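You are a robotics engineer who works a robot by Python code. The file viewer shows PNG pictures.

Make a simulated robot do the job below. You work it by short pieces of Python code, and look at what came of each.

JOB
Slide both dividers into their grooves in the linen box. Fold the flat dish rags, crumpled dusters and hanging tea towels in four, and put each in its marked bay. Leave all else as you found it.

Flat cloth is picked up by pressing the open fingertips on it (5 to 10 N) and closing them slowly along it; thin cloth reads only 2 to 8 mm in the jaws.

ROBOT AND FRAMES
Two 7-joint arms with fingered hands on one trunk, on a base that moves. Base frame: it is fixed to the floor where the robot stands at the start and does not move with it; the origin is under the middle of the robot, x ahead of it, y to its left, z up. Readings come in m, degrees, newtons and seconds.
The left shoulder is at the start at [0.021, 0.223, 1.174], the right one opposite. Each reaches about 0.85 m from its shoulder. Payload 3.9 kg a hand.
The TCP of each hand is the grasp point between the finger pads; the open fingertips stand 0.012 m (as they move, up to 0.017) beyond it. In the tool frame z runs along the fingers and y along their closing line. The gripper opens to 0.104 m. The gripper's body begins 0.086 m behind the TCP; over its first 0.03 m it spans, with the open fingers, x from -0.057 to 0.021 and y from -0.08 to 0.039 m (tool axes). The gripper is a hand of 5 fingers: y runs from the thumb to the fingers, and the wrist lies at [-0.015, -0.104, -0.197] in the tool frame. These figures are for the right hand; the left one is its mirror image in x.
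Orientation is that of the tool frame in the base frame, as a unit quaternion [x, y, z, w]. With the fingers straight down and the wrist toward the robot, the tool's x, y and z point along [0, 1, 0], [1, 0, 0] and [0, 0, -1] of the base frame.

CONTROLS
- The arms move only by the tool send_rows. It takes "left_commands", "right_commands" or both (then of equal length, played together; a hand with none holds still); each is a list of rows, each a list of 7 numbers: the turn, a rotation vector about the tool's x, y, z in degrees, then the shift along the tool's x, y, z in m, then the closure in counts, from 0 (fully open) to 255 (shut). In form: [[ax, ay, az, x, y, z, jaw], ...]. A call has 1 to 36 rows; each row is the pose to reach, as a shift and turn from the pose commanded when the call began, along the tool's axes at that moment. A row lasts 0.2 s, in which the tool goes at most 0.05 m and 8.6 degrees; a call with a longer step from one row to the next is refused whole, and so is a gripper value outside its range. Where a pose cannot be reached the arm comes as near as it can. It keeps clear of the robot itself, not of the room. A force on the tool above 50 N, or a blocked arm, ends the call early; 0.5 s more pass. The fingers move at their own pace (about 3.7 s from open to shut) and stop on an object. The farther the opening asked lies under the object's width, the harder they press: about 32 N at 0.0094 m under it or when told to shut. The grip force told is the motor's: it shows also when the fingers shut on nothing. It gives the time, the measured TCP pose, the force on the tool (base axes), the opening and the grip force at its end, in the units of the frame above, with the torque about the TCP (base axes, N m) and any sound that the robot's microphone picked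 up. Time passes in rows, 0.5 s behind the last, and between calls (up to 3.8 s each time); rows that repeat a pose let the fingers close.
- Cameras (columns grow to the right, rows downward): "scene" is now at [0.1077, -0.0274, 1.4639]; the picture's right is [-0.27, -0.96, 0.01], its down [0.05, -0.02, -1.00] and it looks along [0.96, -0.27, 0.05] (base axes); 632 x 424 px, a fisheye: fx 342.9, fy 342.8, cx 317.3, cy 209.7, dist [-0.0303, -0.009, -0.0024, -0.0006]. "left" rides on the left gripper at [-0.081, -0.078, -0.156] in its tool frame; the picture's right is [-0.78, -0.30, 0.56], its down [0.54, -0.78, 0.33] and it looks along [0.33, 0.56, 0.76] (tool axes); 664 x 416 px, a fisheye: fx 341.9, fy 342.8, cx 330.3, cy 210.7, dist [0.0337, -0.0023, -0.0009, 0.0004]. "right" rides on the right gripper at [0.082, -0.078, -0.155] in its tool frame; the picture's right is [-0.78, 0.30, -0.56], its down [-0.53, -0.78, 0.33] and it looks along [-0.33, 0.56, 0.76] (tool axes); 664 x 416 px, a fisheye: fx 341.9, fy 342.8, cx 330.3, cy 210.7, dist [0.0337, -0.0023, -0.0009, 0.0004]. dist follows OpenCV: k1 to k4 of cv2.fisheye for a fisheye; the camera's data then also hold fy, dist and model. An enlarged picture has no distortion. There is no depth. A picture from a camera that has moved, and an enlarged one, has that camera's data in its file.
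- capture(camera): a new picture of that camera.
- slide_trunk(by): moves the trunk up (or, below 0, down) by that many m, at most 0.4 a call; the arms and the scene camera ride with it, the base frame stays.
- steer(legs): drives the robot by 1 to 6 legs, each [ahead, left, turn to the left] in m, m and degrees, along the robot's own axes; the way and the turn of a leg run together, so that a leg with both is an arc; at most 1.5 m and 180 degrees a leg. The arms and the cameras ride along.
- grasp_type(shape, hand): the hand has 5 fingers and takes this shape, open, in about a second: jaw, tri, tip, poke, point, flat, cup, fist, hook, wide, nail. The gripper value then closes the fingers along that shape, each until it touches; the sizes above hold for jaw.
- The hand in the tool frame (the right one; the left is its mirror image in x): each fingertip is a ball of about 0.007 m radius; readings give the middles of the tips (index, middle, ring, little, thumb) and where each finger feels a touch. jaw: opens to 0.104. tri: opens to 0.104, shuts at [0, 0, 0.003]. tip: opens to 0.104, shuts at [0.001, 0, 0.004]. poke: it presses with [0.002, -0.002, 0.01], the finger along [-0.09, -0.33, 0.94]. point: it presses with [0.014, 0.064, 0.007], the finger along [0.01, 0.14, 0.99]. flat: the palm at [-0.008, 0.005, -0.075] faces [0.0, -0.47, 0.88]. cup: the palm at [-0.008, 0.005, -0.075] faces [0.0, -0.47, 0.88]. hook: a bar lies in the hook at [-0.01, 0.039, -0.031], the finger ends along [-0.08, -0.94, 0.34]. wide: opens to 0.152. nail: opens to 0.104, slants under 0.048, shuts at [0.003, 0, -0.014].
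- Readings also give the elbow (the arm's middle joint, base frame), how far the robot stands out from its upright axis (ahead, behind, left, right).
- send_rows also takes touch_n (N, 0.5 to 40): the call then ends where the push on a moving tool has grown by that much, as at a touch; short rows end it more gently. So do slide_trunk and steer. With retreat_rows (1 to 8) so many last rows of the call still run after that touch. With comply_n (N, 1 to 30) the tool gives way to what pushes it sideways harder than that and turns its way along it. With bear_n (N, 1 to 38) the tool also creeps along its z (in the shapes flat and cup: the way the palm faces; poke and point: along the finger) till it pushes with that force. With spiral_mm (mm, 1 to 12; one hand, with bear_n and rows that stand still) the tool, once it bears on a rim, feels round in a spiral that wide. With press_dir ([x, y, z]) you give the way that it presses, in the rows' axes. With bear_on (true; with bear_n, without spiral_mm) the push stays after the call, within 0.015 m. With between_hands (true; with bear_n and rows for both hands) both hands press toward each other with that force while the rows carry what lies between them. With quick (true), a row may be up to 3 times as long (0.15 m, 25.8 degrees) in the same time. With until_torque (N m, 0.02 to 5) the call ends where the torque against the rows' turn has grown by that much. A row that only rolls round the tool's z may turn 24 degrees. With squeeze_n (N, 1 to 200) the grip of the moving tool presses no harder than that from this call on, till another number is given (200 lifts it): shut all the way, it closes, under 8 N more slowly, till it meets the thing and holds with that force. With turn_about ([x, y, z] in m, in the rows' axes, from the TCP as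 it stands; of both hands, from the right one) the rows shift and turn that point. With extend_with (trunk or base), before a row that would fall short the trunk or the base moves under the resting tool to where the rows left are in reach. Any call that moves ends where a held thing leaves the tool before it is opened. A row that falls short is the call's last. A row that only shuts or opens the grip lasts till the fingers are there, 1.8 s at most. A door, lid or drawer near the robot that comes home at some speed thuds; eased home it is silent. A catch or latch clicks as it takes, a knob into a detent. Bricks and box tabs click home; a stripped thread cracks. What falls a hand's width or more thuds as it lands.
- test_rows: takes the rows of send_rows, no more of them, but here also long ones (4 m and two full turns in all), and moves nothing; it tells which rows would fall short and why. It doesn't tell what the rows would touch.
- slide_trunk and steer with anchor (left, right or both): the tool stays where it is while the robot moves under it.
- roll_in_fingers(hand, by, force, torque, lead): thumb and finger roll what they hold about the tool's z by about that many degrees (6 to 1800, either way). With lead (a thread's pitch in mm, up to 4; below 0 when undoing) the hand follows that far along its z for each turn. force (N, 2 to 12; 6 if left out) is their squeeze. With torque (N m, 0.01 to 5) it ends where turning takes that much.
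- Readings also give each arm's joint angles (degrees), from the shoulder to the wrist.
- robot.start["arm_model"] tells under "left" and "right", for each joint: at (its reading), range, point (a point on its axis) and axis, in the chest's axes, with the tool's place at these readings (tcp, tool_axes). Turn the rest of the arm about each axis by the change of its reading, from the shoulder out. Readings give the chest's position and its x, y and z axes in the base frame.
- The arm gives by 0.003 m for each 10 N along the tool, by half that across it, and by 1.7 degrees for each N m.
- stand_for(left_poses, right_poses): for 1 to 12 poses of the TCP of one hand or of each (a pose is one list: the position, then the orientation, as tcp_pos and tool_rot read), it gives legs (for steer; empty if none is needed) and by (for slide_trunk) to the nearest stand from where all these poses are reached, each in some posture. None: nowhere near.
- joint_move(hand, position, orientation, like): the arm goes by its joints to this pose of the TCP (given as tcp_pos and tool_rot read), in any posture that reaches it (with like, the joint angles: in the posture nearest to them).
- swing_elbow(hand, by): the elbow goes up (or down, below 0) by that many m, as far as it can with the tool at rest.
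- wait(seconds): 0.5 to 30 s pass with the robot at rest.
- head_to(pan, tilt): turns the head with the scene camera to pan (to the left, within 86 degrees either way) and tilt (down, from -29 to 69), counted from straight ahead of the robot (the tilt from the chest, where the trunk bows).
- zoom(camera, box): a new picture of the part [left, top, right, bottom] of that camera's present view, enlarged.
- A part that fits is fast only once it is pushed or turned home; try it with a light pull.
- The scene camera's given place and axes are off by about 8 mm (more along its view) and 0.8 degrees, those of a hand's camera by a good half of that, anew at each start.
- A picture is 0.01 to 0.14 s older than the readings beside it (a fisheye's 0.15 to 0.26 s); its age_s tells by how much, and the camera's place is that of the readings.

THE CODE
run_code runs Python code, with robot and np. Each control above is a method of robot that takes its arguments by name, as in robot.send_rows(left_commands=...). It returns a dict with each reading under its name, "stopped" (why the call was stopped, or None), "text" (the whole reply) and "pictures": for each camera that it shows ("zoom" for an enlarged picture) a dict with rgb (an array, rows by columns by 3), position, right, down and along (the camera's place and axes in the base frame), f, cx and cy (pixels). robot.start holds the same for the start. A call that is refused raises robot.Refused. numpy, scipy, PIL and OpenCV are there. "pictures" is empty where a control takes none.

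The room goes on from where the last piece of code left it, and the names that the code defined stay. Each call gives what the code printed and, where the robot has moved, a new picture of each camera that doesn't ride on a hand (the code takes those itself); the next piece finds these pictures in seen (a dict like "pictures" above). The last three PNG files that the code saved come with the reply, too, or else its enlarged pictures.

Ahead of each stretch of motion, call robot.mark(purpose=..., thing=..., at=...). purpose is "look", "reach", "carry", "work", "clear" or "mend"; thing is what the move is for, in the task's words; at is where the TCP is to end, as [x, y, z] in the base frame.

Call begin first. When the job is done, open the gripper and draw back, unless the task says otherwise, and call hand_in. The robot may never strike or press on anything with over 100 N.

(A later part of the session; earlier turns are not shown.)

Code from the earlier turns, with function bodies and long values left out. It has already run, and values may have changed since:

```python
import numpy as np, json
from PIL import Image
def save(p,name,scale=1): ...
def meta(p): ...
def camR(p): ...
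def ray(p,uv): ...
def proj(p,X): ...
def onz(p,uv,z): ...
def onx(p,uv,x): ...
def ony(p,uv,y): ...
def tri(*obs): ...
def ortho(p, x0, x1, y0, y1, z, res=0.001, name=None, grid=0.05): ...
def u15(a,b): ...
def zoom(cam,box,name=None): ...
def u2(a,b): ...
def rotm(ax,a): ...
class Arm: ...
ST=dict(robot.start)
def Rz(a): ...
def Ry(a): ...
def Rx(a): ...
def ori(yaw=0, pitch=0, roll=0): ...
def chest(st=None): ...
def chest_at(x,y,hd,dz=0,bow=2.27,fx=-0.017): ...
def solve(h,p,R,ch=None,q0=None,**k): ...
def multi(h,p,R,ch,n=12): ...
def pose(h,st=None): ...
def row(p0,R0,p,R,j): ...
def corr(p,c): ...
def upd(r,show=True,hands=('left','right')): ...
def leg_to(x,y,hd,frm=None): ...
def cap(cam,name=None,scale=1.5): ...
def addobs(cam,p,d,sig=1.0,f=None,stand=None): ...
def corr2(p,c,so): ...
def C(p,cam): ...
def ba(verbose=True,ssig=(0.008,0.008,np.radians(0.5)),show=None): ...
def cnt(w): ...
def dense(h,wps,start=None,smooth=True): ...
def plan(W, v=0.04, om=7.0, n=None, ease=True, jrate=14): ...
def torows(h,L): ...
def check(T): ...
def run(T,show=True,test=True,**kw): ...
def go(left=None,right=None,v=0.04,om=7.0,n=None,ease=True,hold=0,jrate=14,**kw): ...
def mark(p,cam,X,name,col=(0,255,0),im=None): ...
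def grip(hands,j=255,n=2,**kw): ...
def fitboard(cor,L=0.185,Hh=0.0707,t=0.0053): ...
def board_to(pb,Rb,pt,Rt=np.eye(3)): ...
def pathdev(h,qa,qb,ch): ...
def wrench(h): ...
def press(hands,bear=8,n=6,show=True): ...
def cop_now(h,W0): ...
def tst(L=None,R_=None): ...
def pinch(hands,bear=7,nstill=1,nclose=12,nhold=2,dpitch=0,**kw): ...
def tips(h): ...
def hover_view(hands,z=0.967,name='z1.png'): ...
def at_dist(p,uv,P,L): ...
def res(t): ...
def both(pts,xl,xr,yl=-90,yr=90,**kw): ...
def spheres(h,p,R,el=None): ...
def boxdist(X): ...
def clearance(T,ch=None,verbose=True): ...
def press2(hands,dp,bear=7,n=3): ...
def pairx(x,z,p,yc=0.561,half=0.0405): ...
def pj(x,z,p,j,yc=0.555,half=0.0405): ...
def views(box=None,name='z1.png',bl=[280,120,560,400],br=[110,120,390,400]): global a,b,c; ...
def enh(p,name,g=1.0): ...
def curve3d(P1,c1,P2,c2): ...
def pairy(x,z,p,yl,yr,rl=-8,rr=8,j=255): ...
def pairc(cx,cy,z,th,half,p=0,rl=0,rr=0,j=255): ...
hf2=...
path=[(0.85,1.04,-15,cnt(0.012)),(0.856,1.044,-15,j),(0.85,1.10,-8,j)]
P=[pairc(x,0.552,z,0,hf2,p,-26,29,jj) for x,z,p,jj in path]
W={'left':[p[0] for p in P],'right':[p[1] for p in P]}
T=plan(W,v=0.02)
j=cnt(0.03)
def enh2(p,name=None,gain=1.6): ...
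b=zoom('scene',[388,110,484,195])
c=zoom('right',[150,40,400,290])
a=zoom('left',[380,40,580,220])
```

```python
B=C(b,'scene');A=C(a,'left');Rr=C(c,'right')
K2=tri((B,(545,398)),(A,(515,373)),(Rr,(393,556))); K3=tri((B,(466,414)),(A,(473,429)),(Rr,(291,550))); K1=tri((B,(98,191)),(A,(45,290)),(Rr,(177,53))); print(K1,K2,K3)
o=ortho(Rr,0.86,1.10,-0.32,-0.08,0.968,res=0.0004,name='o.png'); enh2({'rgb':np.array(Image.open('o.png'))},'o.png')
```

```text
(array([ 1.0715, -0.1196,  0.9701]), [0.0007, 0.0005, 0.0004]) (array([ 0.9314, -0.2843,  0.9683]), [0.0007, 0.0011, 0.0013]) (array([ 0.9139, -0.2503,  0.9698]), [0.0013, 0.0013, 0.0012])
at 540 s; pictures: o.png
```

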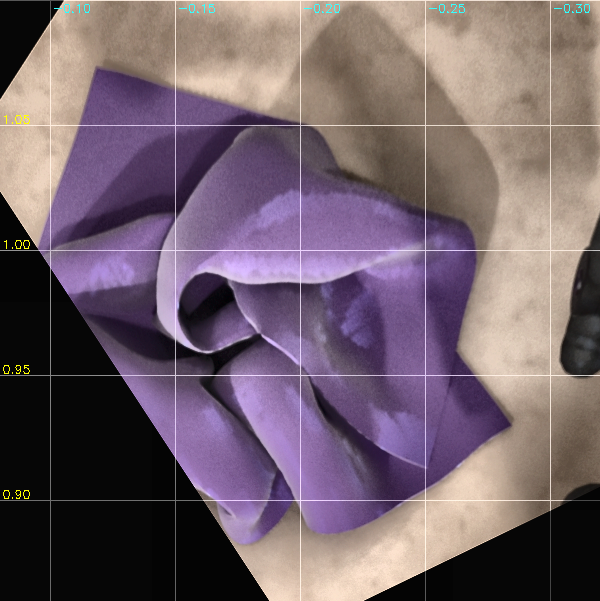

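```python
j=cnt(0.006); RR=ori(-3,2,0)
print(tst(None,[((0.934,-0.272,0.978),RR)]))
r=go(right=[((0.925,-0.277,1.01),RR,j),((0.934,-0.272,0.983),RR,j)],v=0.025)
robot.mark(purpose='work',thing='purple duster, draw out',at=[0.62,-0.30,0.978])
r=upd(robot.send_rows(right_commands=[[0,0,0,0,0,0,j]]*5,bear_n=4),hands=['right'])
z=pose('right')[0][2]
r=go(right=[((0.86,-0.315,z),ori(5,1)),((0.75,-0.325,z),ori(10,0)),((0.62,-0.30,z),ori(10,0))],v=0.025,bear_n=4)
c=cap('right','c.png',1.5); b=zoom('scene',[390,130,570,310]); enh2(b,'b.png'); a=zoom('left',[420,80,664,340]); enh2(a,'a.png')
```

```text
every row is in reach
t 542.3 stopped: None base [0.201, -0.0128, -0.7] chest [0.1837, -0.0168, 1.181]
  right [ 0.9347 -0.2713  0.9827] ypr [-3.1  1.9 -0. ] F [-0.1, -0.1, 0.2] M [0.01, 0.01, -0.02] w 0.006 g 0.0 q [96.9, 22.0, -104.9, 41.0, 86.2, -48.9, 27.0] el [0.526, -0.349, 1.201]
  | right joints allow a turn about the tool's z of: [40.0, -30.0]
t 543.7 stopped: None base [0.201, -0.0128, -0.7] chest [0.1825, -0.0164, 1.181]
  right [ 0.9344 -0.2718  0.9785] ypr [-3.1  2.  -0. ] F [-0.7, 0.1, 5.4] M [0.0, 0.08, -0.03] w 0.006 g 0.0 q [96.3, 22.0, -104.8, 40.8, 85.9, -48.3, 27.0] el [0.526, -0.349, 1.198]
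  | left_mean force: [0.14, -0.14, 0.43]
  | right_mean force: [-0.2, -0.03, 1.49]
  | right joints allow a turn about the tool's z of: [40.0, -20.0]
t 547.5 stopped: None base [0.201, -0.0128, -0.7] chest [0.1817, -0.0173, 1.181]
  right [ 0.6219 -0.3005  0.9793] ypr [10.   0.6 -0.2] F [3.0, -0.6, 8.3] M [0.03, -0.16, -0.04] w 0.0059 g 0.1 q [101.8, 75.6, -101.7, 127.6, 62.8, -59.8, 49.2] el [0.312, -0.554, 1.193]
  | right_touch: [[0.0029, 0.0178, 0.0134], -, -, -, -]
  | right joints allow a turn about the tool's z of: [120.0, -210.0]
at 548 s; pictures: scene, c.png, b.png, a.png
```

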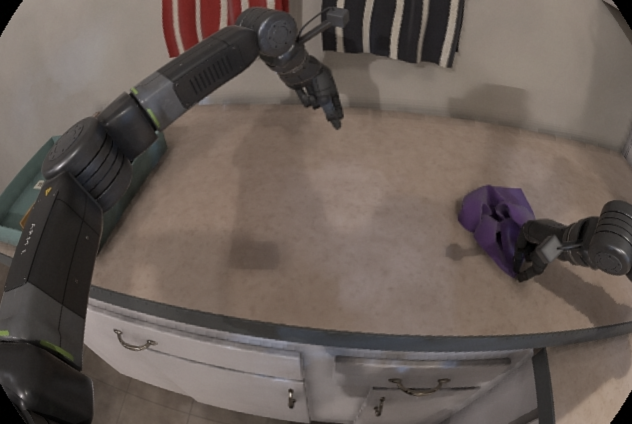

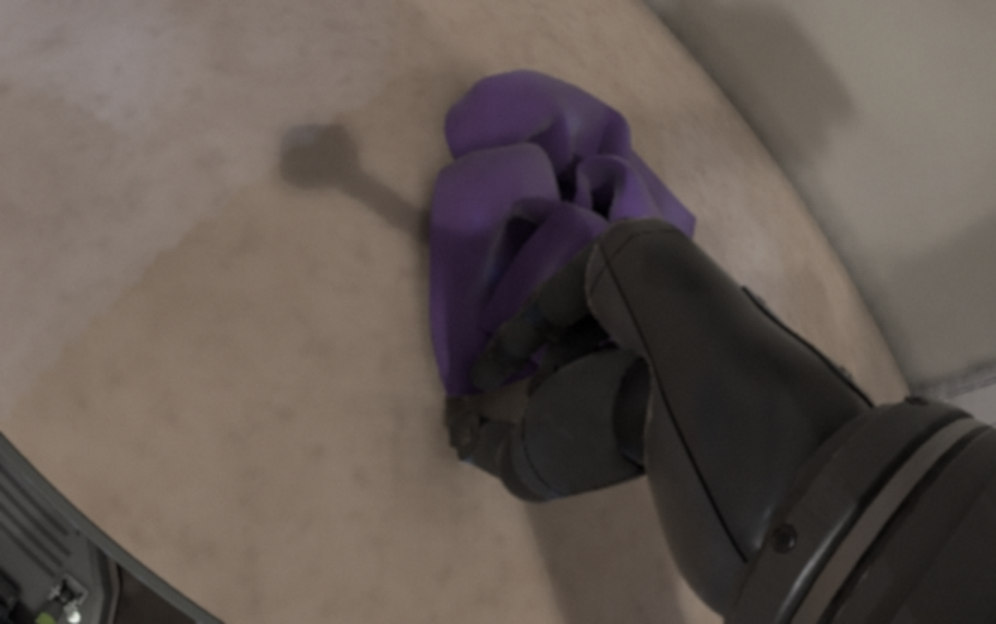

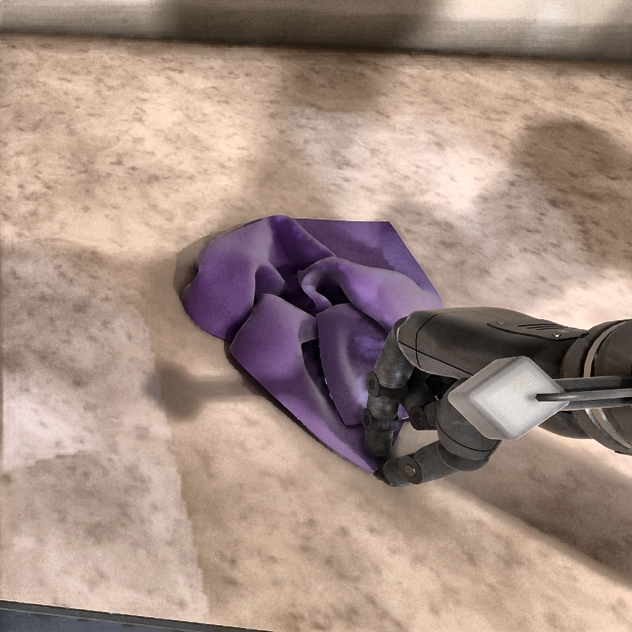

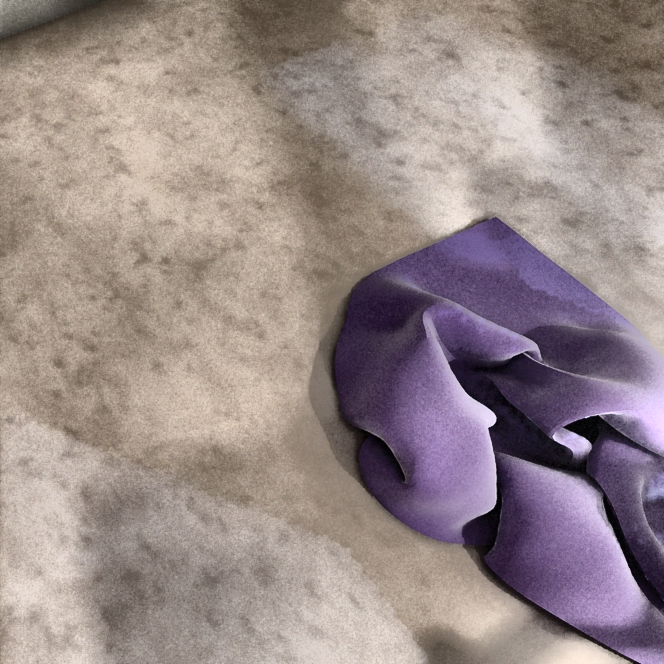

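```python
B=C(b,'scene');A=C(a,'left')
K1=tri((B,(388,222)),(A,(494,217))); print(K1, onz(B,(290,218),0.967), onz(B,(440,300),0.967))
robot.mark(purpose='reach',thing='purple duster, flat corner',at=[0.79,-0.33,0.98])
j=cnt(0.036)
r=go(right=[((0.62,-0.305,1.02),ori(10,0),cnt(0.012)),((0.70,-0.35,1.06),ori(10,0),j),((0.78,-0.36,1.04),ori(10,0,5),j)],v=0.035)
c=zoom('right',[60,90,400,416]); enh2(c,'c.png'); b=zoom('scene',[445,170,555,290]); enh2(b,'b.png'); a=zoom('left',[520,140,664,360]); enh2(a,'a.png')
```

```text
(array([ 0.8631, -0.3859,  0.9667]), [0.0007, 0.0007]) [ 0.86  -0.31   0.967] [ 0.7748 -0.3919  0.967 ]
t 551.4 stopped: None base [0.201, -0.0128, -0.7] chest [0.1827, -0.0177, 1.1809]
  right [ 0.7794 -0.3588  1.0343] ypr [10.  -0.6  5.2] F [0.0, -0.1, 0.0] M [0.01, 0.01, -0.02] w 0.0357 g 0.0 q [101.7, 58.6, -94.8, 83.5, 89.4, -57.6, 17.1] el [0.398, -0.512, 1.21]
  | right joints allow a turn about the tool's z of: [140.0, -80.0]
at 551 s; pictures: scene, c.png, b.png, a.png
```

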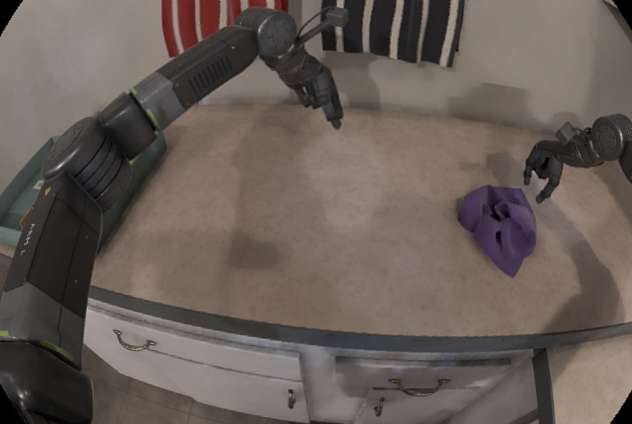

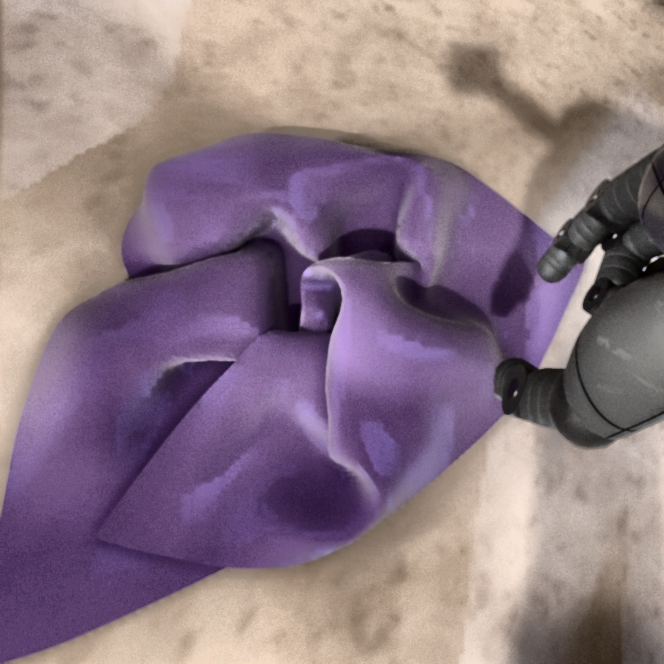

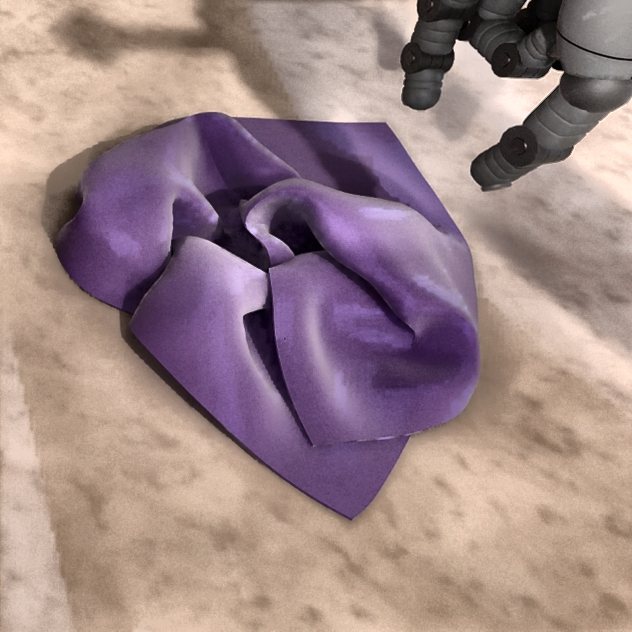

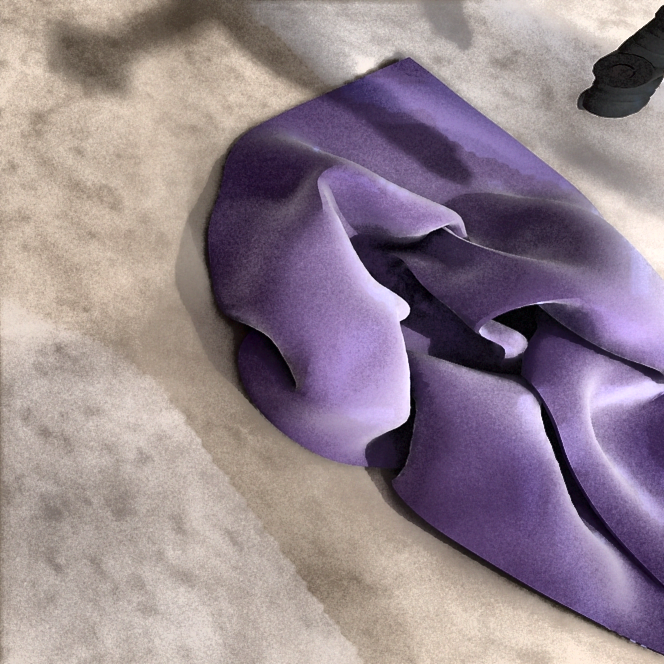

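```python
B=C(b,'scene');A=C(a,'left');Rr=C(c,'right')
print('K3',tri((B,(313,446)),(Rr,(99,537))))
eb=[(313,446),(303,420),(292,390),(281,355),(274,320),(271,290),(270,268)]
ec=[(99,537),(125,495),(155,455),(190,413),(225,372),(255,340),(265,330)]
for q in curve3d(B,eb,Rr,ec): print(q)
eb=[(340,443),(380,439),(410,435),(440,424)]; ec=[(99,537),(160,553),(220,567),(280,567),(330,553),(365,528)]
for q in curve3d(B,eb,Rr,ec): print('r',q)
print('K2',onz(B,(351,519),0.967))
c2=zoom('right',[90,230,250,390]); enh2(c2,'c2.png'); a2=zoom('left',[590,230,664,330]); enh2(a2,'a2.png'); b2=zoom('scene',[480,215,540,280]); enh2(b2,'b2.png')
```

```text
K3 (array([ 0.6466, -0.2838,  0.9711]), [0.0001, 0.0001])
([0.6468, -0.2838, 0.9709], 0.0)
([0.6566, -0.2817, 0.9745], 0.0)
([0.6691, -0.2799, 0.9778], 0.0)
([0.6845, -0.2787, 0.9814], 0.0)
([0.6987, -0.2781, 0.9869], 0.0001)
([0.7109, -0.2783, 0.9922], 0.0001)
([0.7199, -0.2788, 0.9965], 0.0)
r ([0.6489, -0.2943, 0.9717], 0.0)
r ([0.6527, -0.3105, 0.9718], 0.0)
r ([0.6562, -0.3231, 0.9717], 0.0)
r ([0.6627, -0.3363, 0.9724], 0.0)
K2 [ 0.6162 -0.2898  0.967 ]
at 551 s; pictures: c2.png, a2.png, b2.png
```

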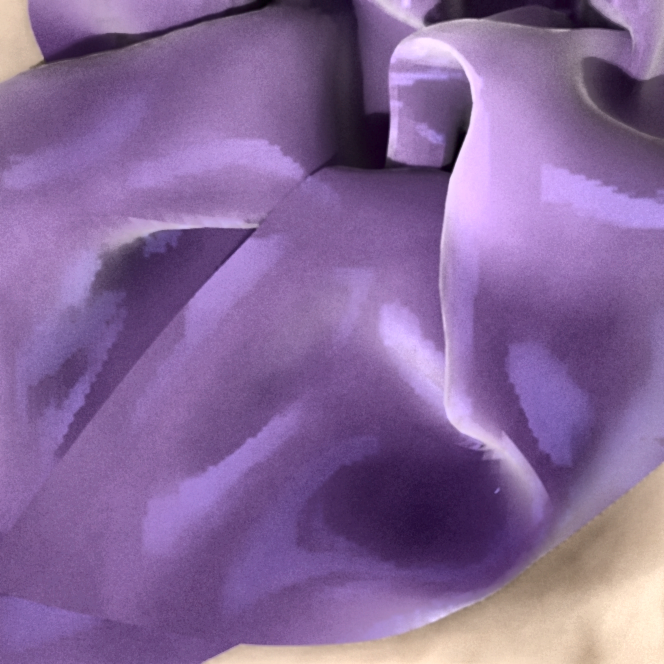

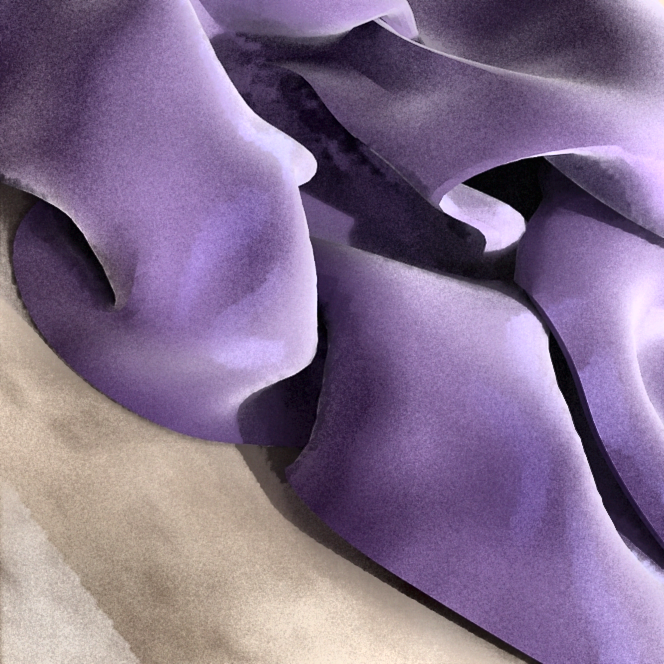

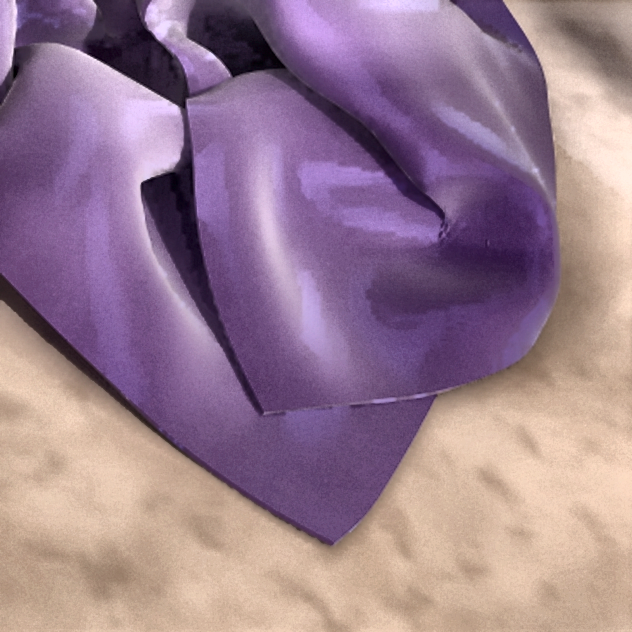

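```python
K1=tri((B,(386,123)),(A,(408,57))); print(K1)
G=K1[0]+0.039*np.array([-0.72,0.69,0]); j=cnt(0.034); RR=ori(-44,-0.2,0)
r=go(right=[((G[0]-0.005,G[1],1.015),ori(-35,0,0),j),((G[0],G[1],0.987),RR,j)],v=0.025)
hv=hover_view(['right'])
W0={'right':wrench('right')}; press2(['right'],{'right':0},bear=7,n=7)
```

```text
(array([ 0.8622, -0.3858,  0.9675]), [0.0008, 0.0008])
t 553.7 stopped: None base [0.201, -0.0128, -0.7] chest [0.1836, -0.0172, 1.1799]
  right [ 0.8345 -0.3586  0.9865] ypr [-44.   -0.2  -0.1] F [0.1, -0.2, 0.1] M [0.03, 0.02, -0.01] w 0.035 g 0.0 q [101.9, 38.9, -106.1, 72.4, 63.5, -75.4, 82.1] el [0.479, -0.434, 1.219]
  | right joints allow a turn about the tool's z of: [60.0, -110.0]
right tips on top [[0.8529, -0.3769], [0.8168, -0.3412]]
t 555.3 stopped: None base [0.201, -0.0128, -0.7] chest [0.1823, -0.0166, 1.18]
  right [ 0.8344 -0.3584  0.9781] ypr [-43.8  -0.2   0.1] F [0.1, 0.6, 7.0] M [0.06, 0.09, -0.03] w 0.0353 g 0.0 q [100.8, 38.8, -105.9, 72.1, 62.9, -74.6, 82.4] el [0.479, -0.434, 1.214]
  | left_mean force: [0.47, -0.25, 0.3]
  | right_mean force: [0.08, 0.2, 2.92]
  | right_touch: [[0.003, 0.0258, 0.0117], -, -, -, -]
  | right joints allow a turn about the tool's z of: [60.0, -110.0]
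right F [0.  0.8 6.9] cop [-0.0039 -0.0103]
at 555 s; pictures: scene, z1.png
```

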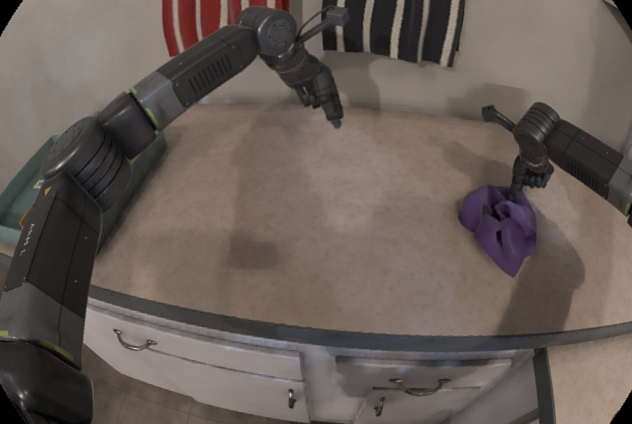

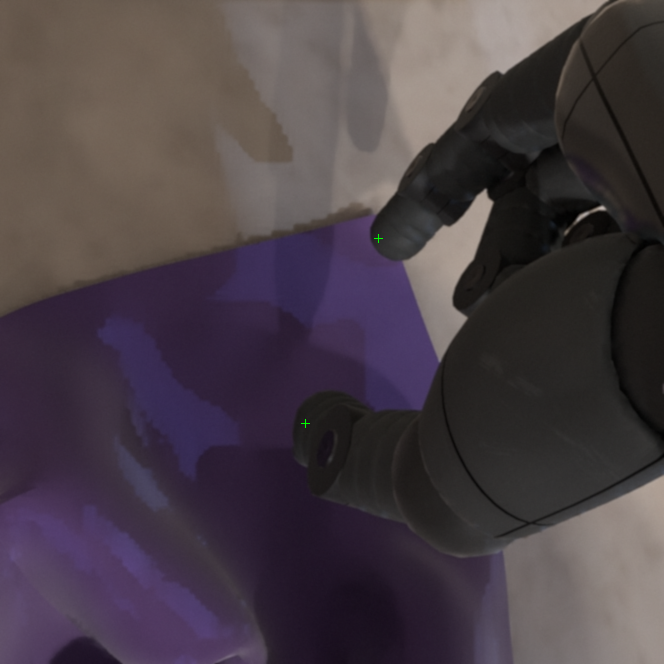

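```python
r=pinch(['right'],bear=7,nstill=1,nclose=8,nhold=2,dpitch=-0.25,squeeze_n=15)
print(ST['right_gripper_width'])
if 0.002<ST['right_gripper_width']<0.016:
    robot.mark(purpose='work',thing='purple duster, lift by one corner',at=[0.72,-0.17,1.23])
    jl=cnt(0.034)
    W={'right':[((0.825,-0.355,1.04),ori(-42,0)),((0.77,-0.30,1.16),ori(-25,0)),((0.72,-0.19,1.235),ori(0,0))],
       'left':[((0.83,0.04,1.10),ori(-5,-6,-24),jl),((0.74,0.08,1.10),ori(-30,5,-12),jl),((0.66,0.08,1.09),ori(-55,12,-5),jl)]}
    T=plan(W,v=0.03); o=clearance(T); r=run(T)
s=cap('scene','s.png',2); a=cap('left','l.png',1.5); c=cap('right','c.png',1.5)
```

```text
t 558.5 stopped: None base [0.201, -0.0128, -0.7] chest [0.1822, -0.0168, 1.18]
  right [ 0.834  -0.3592  0.9765] ypr [-43.9   0.    0.1] F [-0.7, -1.0, 7.1] M [-0.01, 0.01, -0.05] w 0.0109 g 14.7 q [100.6, 38.9, -106.0, 72.3, 62.5, -74.5, 82.8] el [0.479, -0.435, 1.214]
  | left_mean force: [0.16, -0.39, 0.49]
  | right_mean force: [-0.1, 0.03, 6.57]
  | right_touch: [[0.0069, 0.0065, 0.0114], -, -, -, -]
  | right joints allow a turn about the tool's z of: [60.0, -110.0]
right tips [0.0038, 0.0068, 0.0028] [0.0024, -0.0075, 0.0011]
0.0109
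rows 14 hands 0.235 (row 4, spheres 11/11) box 0.108 (row 13) top 0.050 wall 0.232 ik 0.0000
t 561.8 stopped: None base [0.201, -0.0128, -0.7] chest [0.1819, -0.0162, 1.181]
  right [ 0.722  -0.1893  1.2322] ypr [-0.2 -0.4  0.1] F [0.0, 0.0, 0.0] M [0.0, 0.01, -0.03] w 0.005 g 14.9 q [123.8, 37.9, -89.5, 90.1, 86.5, -87.2, 51.8] el [0.444, -0.429, 1.323]
  left [0.6598 0.0806 1.0901] ypr [-54.8  12.2  -5. ] F [0.2, -0.2, 0.3] M [0.04, 0.01, -0.02] w 0.0355 g 0.1 q [87.8, 53.3, -69.5, 111.8, 94.6, -57.5, 5.7] el [0.438, 0.455, 1.172]
  | left joints allow a turn about the tool's z of: [170.0, -190.0]
  | right joints allow a turn about the tool's z of: [100.0, -110.0]
at 563 s; pictures: scene, s.png, l.png, c.png
```

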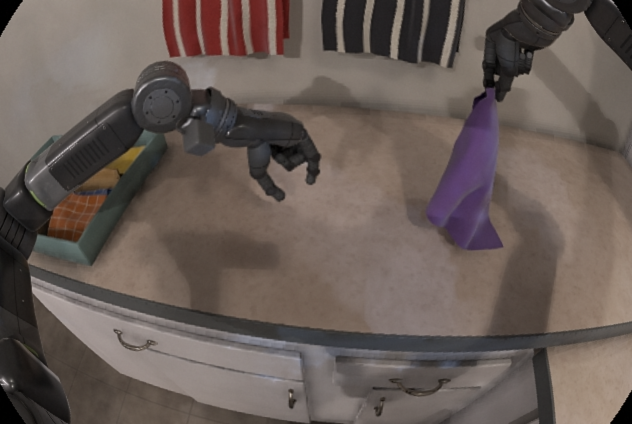

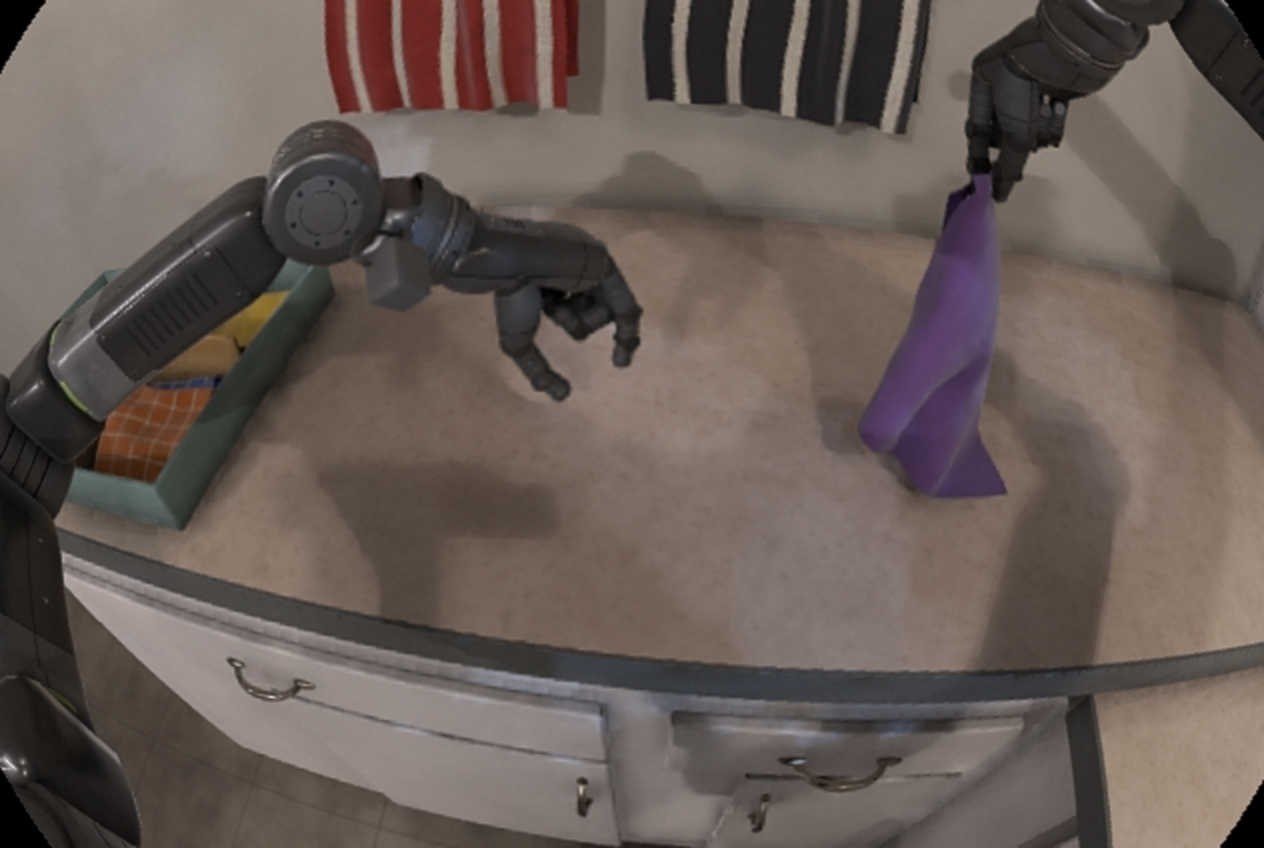

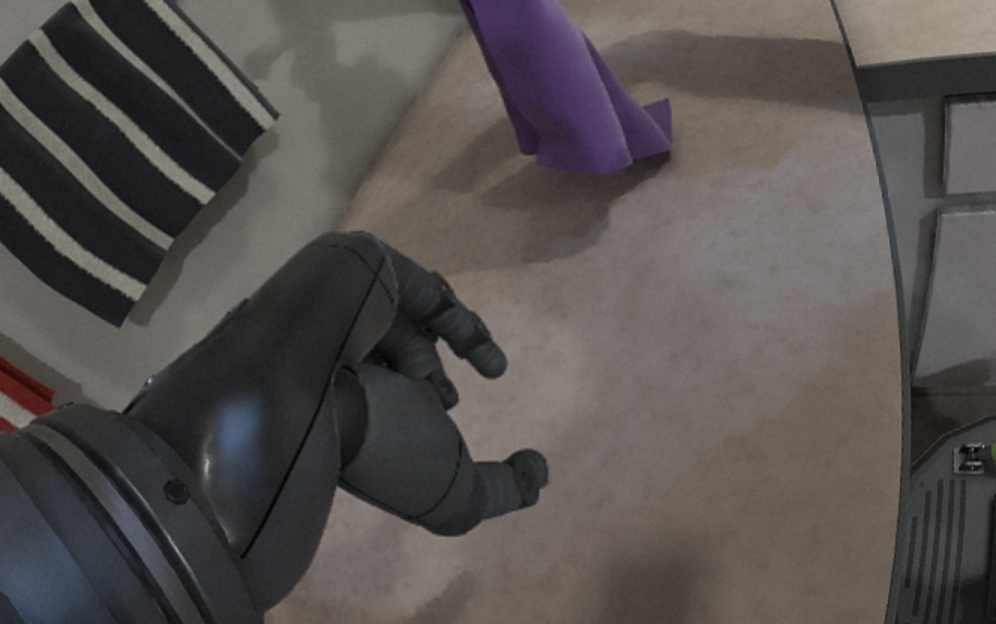

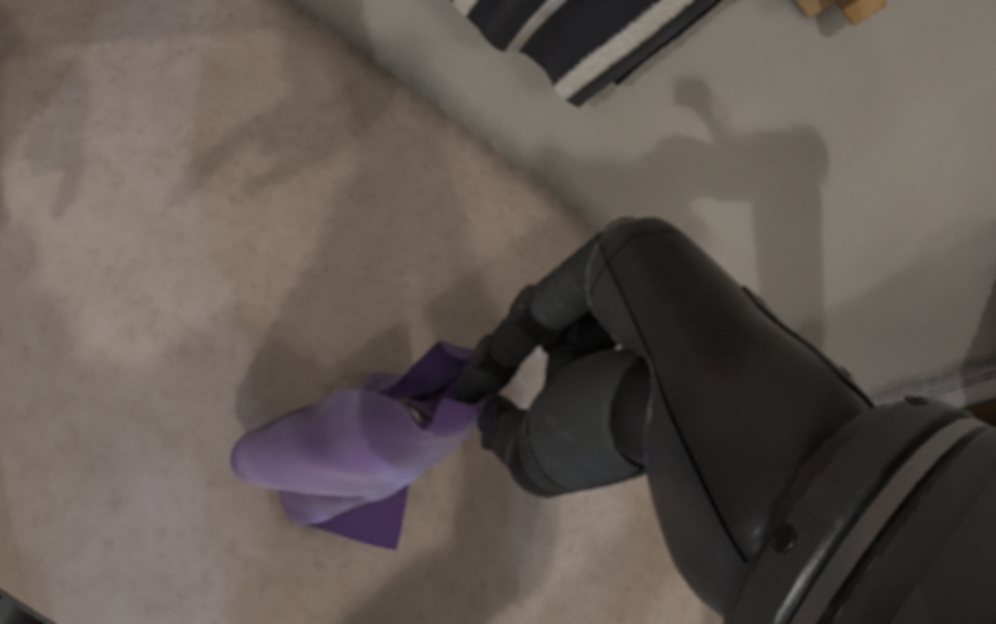

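```python
print(ST['right_fingertips']); c=zoom('right',[230,190,390,350]); enh2(c,'c.png'); a=zoom('left',[290,0,470,150]); enh2(a,'a.png'); b=zoom('scene',[400,60,540,260]); enh2(b,'b.png')
```

```text
[[0.0043, 0.0034, 0.0024], [-0.008, -0.0035, -0.0588], [-0.0246, -0.0039, -0.0656], [-0.0374, -0.0049, -0.0707], [-0.007, -0.0013, -0.0006]]
at 566 s; pictures: c.png, a.png, b.png
```

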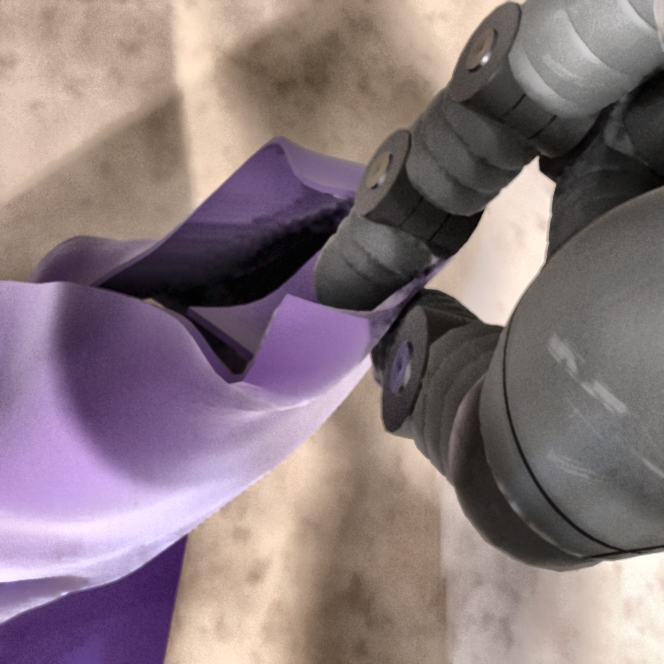

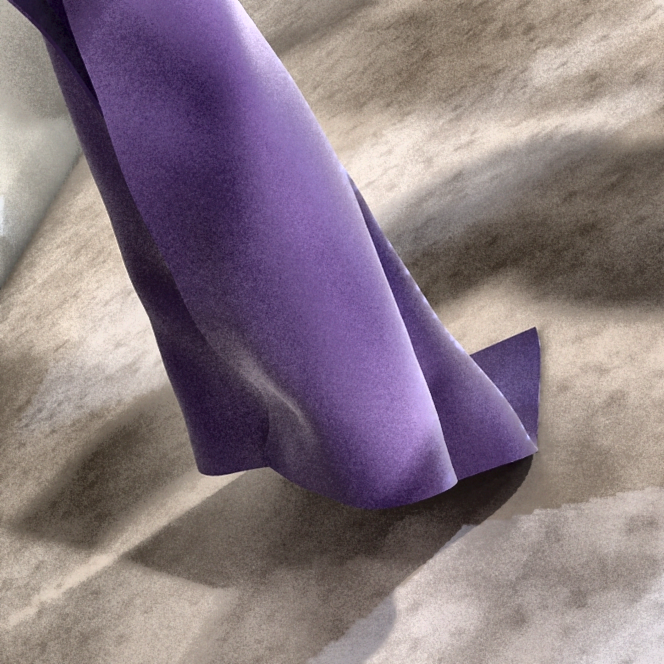

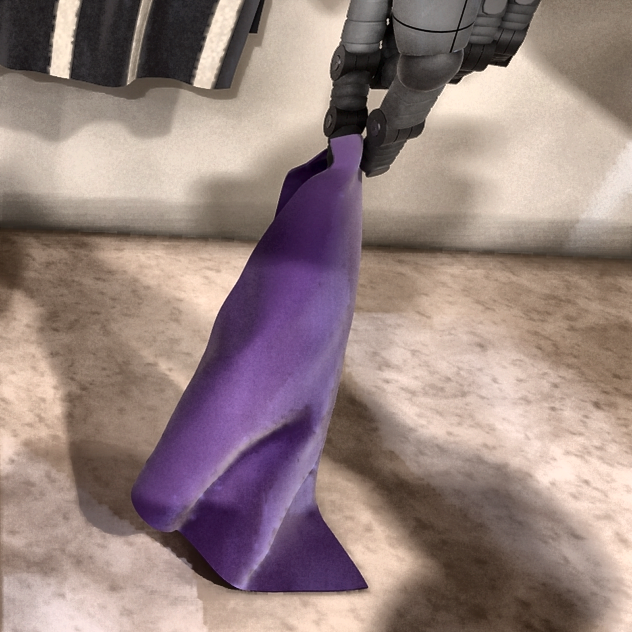

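```python
A=C(a,'left'); print(at_dist(A,(268,465),pose('right')[0],0.235), at_dist(A,(200,472),pose('right')[0],0.245))
a2=zoom('left',[325,50,405,130]); enh2(a2,'a2.png',2.0); c2=zoom('right',[145,230,295,380]); enh2(c2,'c2.png')
B=C(b,'scene'); print('K2',tri((B,(367,589)),(A,(535,327))),'bend',tri((B,(245,590)),(A,(535,452))),'lobe',tri((B,(178,531)),(A,(455,483))))
```

```text
[array([0.6264, 0.0082, 1.1479]), array([ 0.7693, -0.1947,  1.0021])] [array([0.6254, 0.0245, 1.1615]), array([ 0.8064, -0.2022,  1.0026])]
K2 (array([ 0.6844, -0.2866,  0.9667]), [0.0005, 0.0005]) bend (array([ 0.6724, -0.2069,  0.9673]), [0.0005, 0.0005]) lobe (array([ 0.682 , -0.1558,  1.0047]), [0.0022, 0.0022])
at 566 s; pictures: a2.png, c2.png
```

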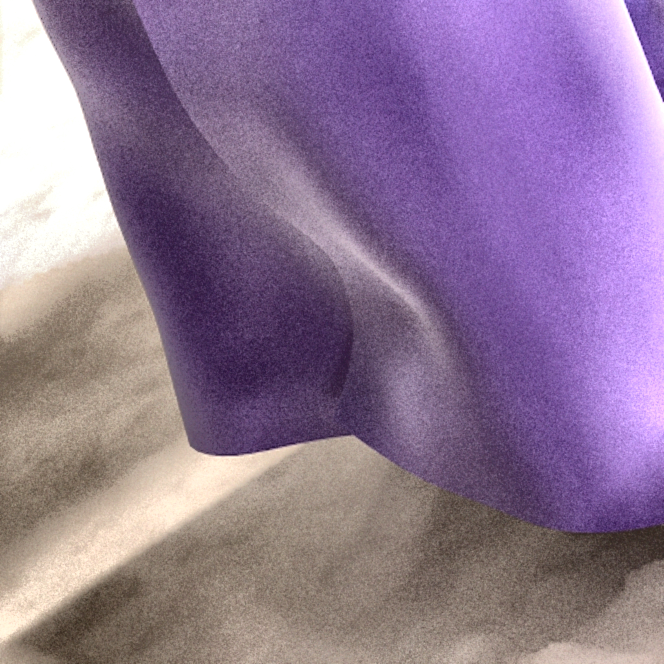

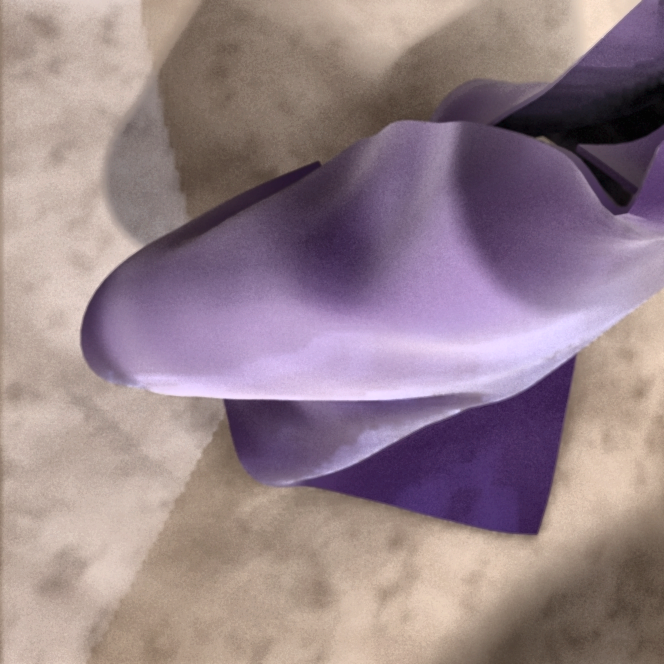

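```python
A2=C(a2,'left'); C2=C(c2,'right')
K4=tri((A2,(352,436)),(C2,(320,162))); print('K4',K4)
rim_a=[(352,436),(400,467),(450,490),(500,510),(560,530),(620,531),(660,525)]
rim_c=[(320,162),(260,187),(200,217),(150,243),(110,272),(85,310),(83,350),(100,378),(150,392)]
for q in curve3d(A2,rim_a,C2,rim_c): print(q)
print('other wing',tri((A2,(195,448)),(C2,(475,80))))
up_a=[(352,436),(345,395),(353,330),(335,265),(280,215),(200,130),(150,40)]; up_c=[(320,162),(322,167),(350,148),(390,123),(450,121),(520,131),(570,152),(620,212)]
for q in curve3d(A2,up_a,C2,up_c): print('edge',q)
```

```text
K4 (array([ 0.7406, -0.1537,  1.0308]), [0.0, 0.0])
([0.7406, -0.1537, 1.0308], 0.0)
([0.7306, -0.1457, 1.0288], 0.0001)
([0.7201, -0.1382, 1.0281], 0.0001)
([0.7099, -0.1314, 1.0277], 0.0)
([0.6991, -0.1251, 1.0268], 0.0001)
([0.6891, -0.1221, 1.0267], 0.0001)
([0.6833, -0.1221, 1.0262], 0.0001)
other wing (array([ 0.7921, -0.1854,  1.0144]), [0.0005, 0.0005])
edge ([0.7406, -0.1537, 1.0308], 0.0)
edge ([0.7378, -0.1536, 1.0384], 0.0)
edge ([0.7913, -0.2439, 0.9895], 0.0002)
edge ([0.7844, -0.2398, 1.0068], 0.0)
edge ([0.7282, -0.1493, 1.0731], 0.0)
edge ([0.7347, -0.1529, 1.0873], 0.0)
edge ([0.734, -0.1529, 1.1019], 0.0)
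at 566 s; pictures: none, as the robot has not moved
```

```python
robot.mark(purpose='reach',thing='purple duster, second corner',at=[0.67,-0.11,1.05])
jl=cnt(0.04)
W={'right':[((0.71,-0.17,1.235),ori(50,0)),((0.70,-0.15,1.24),ori(100,0))],
   'left':[((0.66,0.05,1.09),ori(-38,6,-22),jl),((0.665,0.0,1.085),ori(-20,0,-42),jl)]}
print(tst(W['left'],W['right']))
T=plan(W,v=0.03); o=clearance(T); assert o[:,0].min()>0.02
for h in T: T[h]+=[T[h][-1]]*2
r=run(T); print(ST['right_fingertips'])
b=zoom('scene',[360,60,540,280]); enh2(b,'b.png'); a=zoom('left',[280,60,580,360]); enh2(a,'a.png'); c=zoom('right',[160,160,400,400]); enh2(c,'c.png')
```

```text
every row is in reach
rows 17 hands 0.167 (row 16, spheres 2/0) box 0.075 (row 16) top 0.102 wall 0.357 ik 0.0000
t 570.4 stopped: None base [0.201, -0.0128, -0.7] chest [0.1825, -0.0162, 1.1803]
  right [ 0.6998 -0.1508  1.2402] ypr [100.    0.2   0.1] F [0.1, 0.1, -0.2] M [0.0, 0.01, -0.02] w 0.0034 g 15.2 q [109.5, 25.8, -69.1, 56.0, 123.0, -103.7, -53.9] el [0.502, -0.37, 1.277]
  left [0.6652 0.0002 1.0841] ypr [-20.3  -0.2 -42.1] F [0.2, 0.1, 0.6] M [0.05, 0.02, -0.04] w 0.0406 g 0.0 q [83.8, 46.0, -71.6, 109.9, 86.9, -50.1, 58.6] el [0.466, 0.4249, 1.151]
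  | left_mean force: [0.19, -0.02, 0.5]
  | right_mean force: [0.01, -0.1, -0.21]
  | left joints allow a turn about the tool's z of: [180.0, -160.0]
  | right joints allow a turn about the tool's z of: [200.0, -20.0]
[[0.0057, 0.0019, 0.0016], [-0.008, -0.0035, -0.0588], [-0.0246, -0.0039, -0.0656], [-0.0374, -0.0049, -0.0707], [-0.0071, 0.0, -0.0008]]
at 571 s; pictures: scene, b.png, a.png, c.png
```

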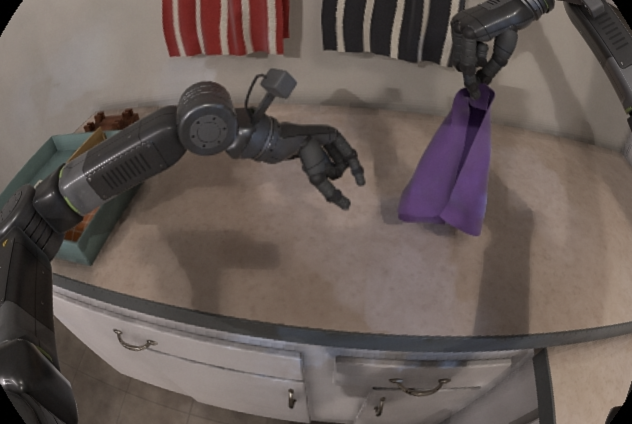

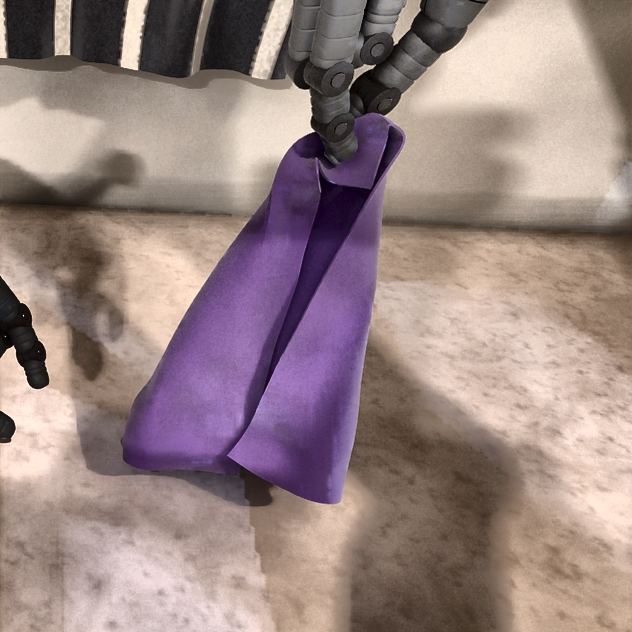

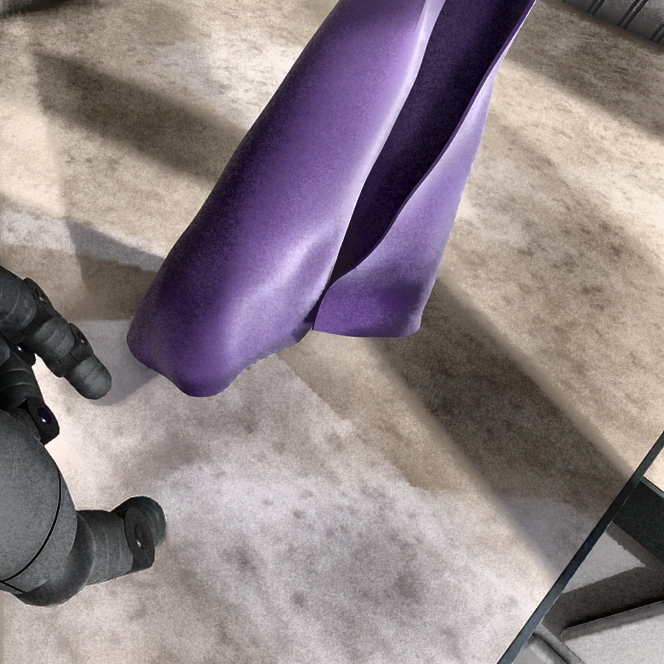

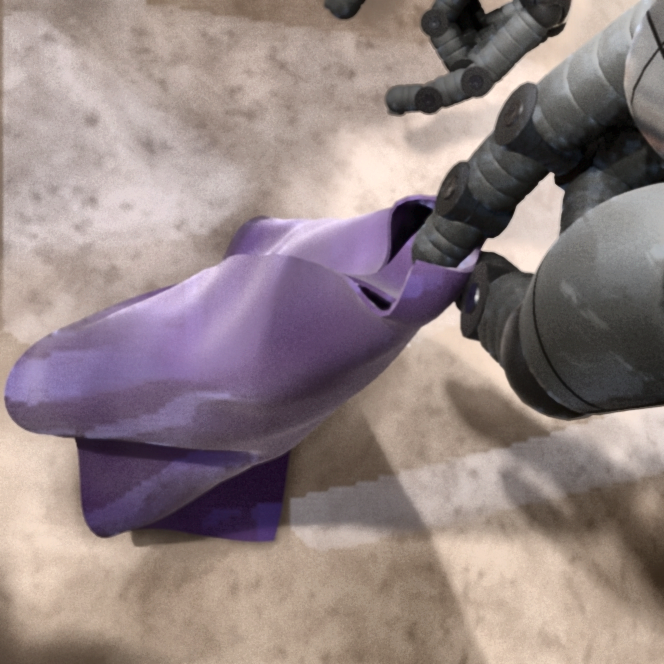

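```python
B=C(b,'scene');A=C(a,'left');Rr=C(c,'right')
print('K4',tri((B,(229,456)),(A,(313,329))))
eb=[(229,456),(240,438),(252,418),(265,390),(280,357),(300,315),(325,262),(350,220)]
ea=[(313,329),(318,305),(330,286),(355,268),(380,243),(400,205),(425,178),(455,135),(480,85),(510,35),(535,0)]
for q in curve3d(B,eb,A,ea): print('edge',q)
rb=[(229,456),(250,470),(275,486),(305,499),(330,504),(341,500)]; ra=[(313,329),(340,334),(370,337),(400,337),(418,333),(421,325)]
for q in curve3d(B,rb,A,ra): print('rim',q)
ob=[(122,455),(135,468),(160,471),(200,472),(238,473)]; oa=[(128,340),(140,362),(165,377),(190,396),(215,394),(250,368),(285,350),(310,333)]
for q in curve3d(B,ob,A,oa): print('other',q)
```

```text
K4 (array([ 0.6697, -0.1392,  1.0442]), [0.0009, 0.0009])
edge ([0.6703, -0.1397, 1.0446], 0.0)
edge ([0.6753, -0.1444, 1.0567], 0.0)
edge ([0.6717, -0.1459, 1.0775], 0.0001)
edge ([0.6672, -0.1457, 1.104], 0.0001)
edge ([0.6675, -0.1473, 1.1285], 0.0001)
edge ([0.6675, -0.1495, 1.1572], 0.0001)
edge ([0.6706, -0.1531, 1.1886], 0.0001)
edge ([0.6747, -0.1591, 1.2015], 0.008)
rim ([0.6513, -0.1327, 1.0627], 0.0)
rim ([0.6466, -0.1461, 1.0567], 0.0)
rim ([0.644, -0.1632, 1.0472], 0.0)
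rim ([0.6373, -0.1805, 1.0448], 0.0)
rim ([0.6404, -0.1976, 1.038], 0.0009)
rim ([0.6421, -0.2028, 1.0372], 0.0038)
other ([0.6974, -0.0773, 1.0115], 0.0)
other ([0.7092, -0.091, 0.9876], 0.0)
other ([0.6783, -0.1013, 1.0176], 0.0)
other ([0.6753, -0.1267, 1.0229], 0.0001)
other ([0.6733, -0.1504, 1.0269], 0.0)
at 571 s; pictures: none, as the robot has not moved
```

```python
W={'right':[((0.71,-0.16,1.24),ori(45,0)),((0.72,-0.165,1.24),ori(-15,0))],
   'left':[((0.675,-0.005,1.08),ori(-5,0,-44),jl),((0.685,-0.015,1.075),ori(10,0,-46),jl)]}
T=plan(W,v=0.03); o=clearance(T); assert o[:,0].min()>0.02
for h in T: T[h]+=[T[h][-1]]*1
r=run(T); print(ST['right_fingertips'])
b=zoom('scene',[360,60,540,280]); enh2(b,'b.png'); a=zoom('left',[280,100,580,400]); enh2(a,'a.png'); c=zoom('right',[120,160,360,400]); enh2(c,'c.png')
```

```text
rows 19 hands 0.143 (row 17, spheres 11/11) box 0.062 (row 18) top 0.069 wall 0.362 ik 0.0000
t 576.1 stopped: None base [0.201, -0.0128, -0.7] chest [0.1819, -0.0164, 1.1811]
  right [ 0.72   -0.1661  1.2401] ypr [-15.    0.   -0.2] F [0.0, 0.1, -0.2] M [-0.01, 0.0, -0.03] w 0.0033 g 14.8 q [127.4, 30.7, -93.4, 88.0, 84.9, -93.6, 68.6] el [0.453, -0.394, 1.349]
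  left [ 0.6848 -0.0157  1.0752] ypr [ 10.    0.  -45.6] F [0.0, 0.0, 0.4] M [0.04, 0.03, -0.02] w 0.0406 g 0.0 q [81.8, 41.0, -73.5, 121.4, 46.4, -63.9, 111.5] el [0.483, 0.403, 1.14]
  | left joints allow a turn about the tool's z of: [360.0, -90.0]
  | right joints allow a turn about the tool's z of: [80.0, -130.0]
[[0.0063, 0.0003, 0.001], [-0.008, -0.0035, -0.0588], [-0.0246, -0.0039, -0.0656], [-0.0374, -0.0049, -0.0707], [-0.0071, 0.0, -0.0008]]
at 576 s; pictures: scene, b.png, a.png, c.png
```

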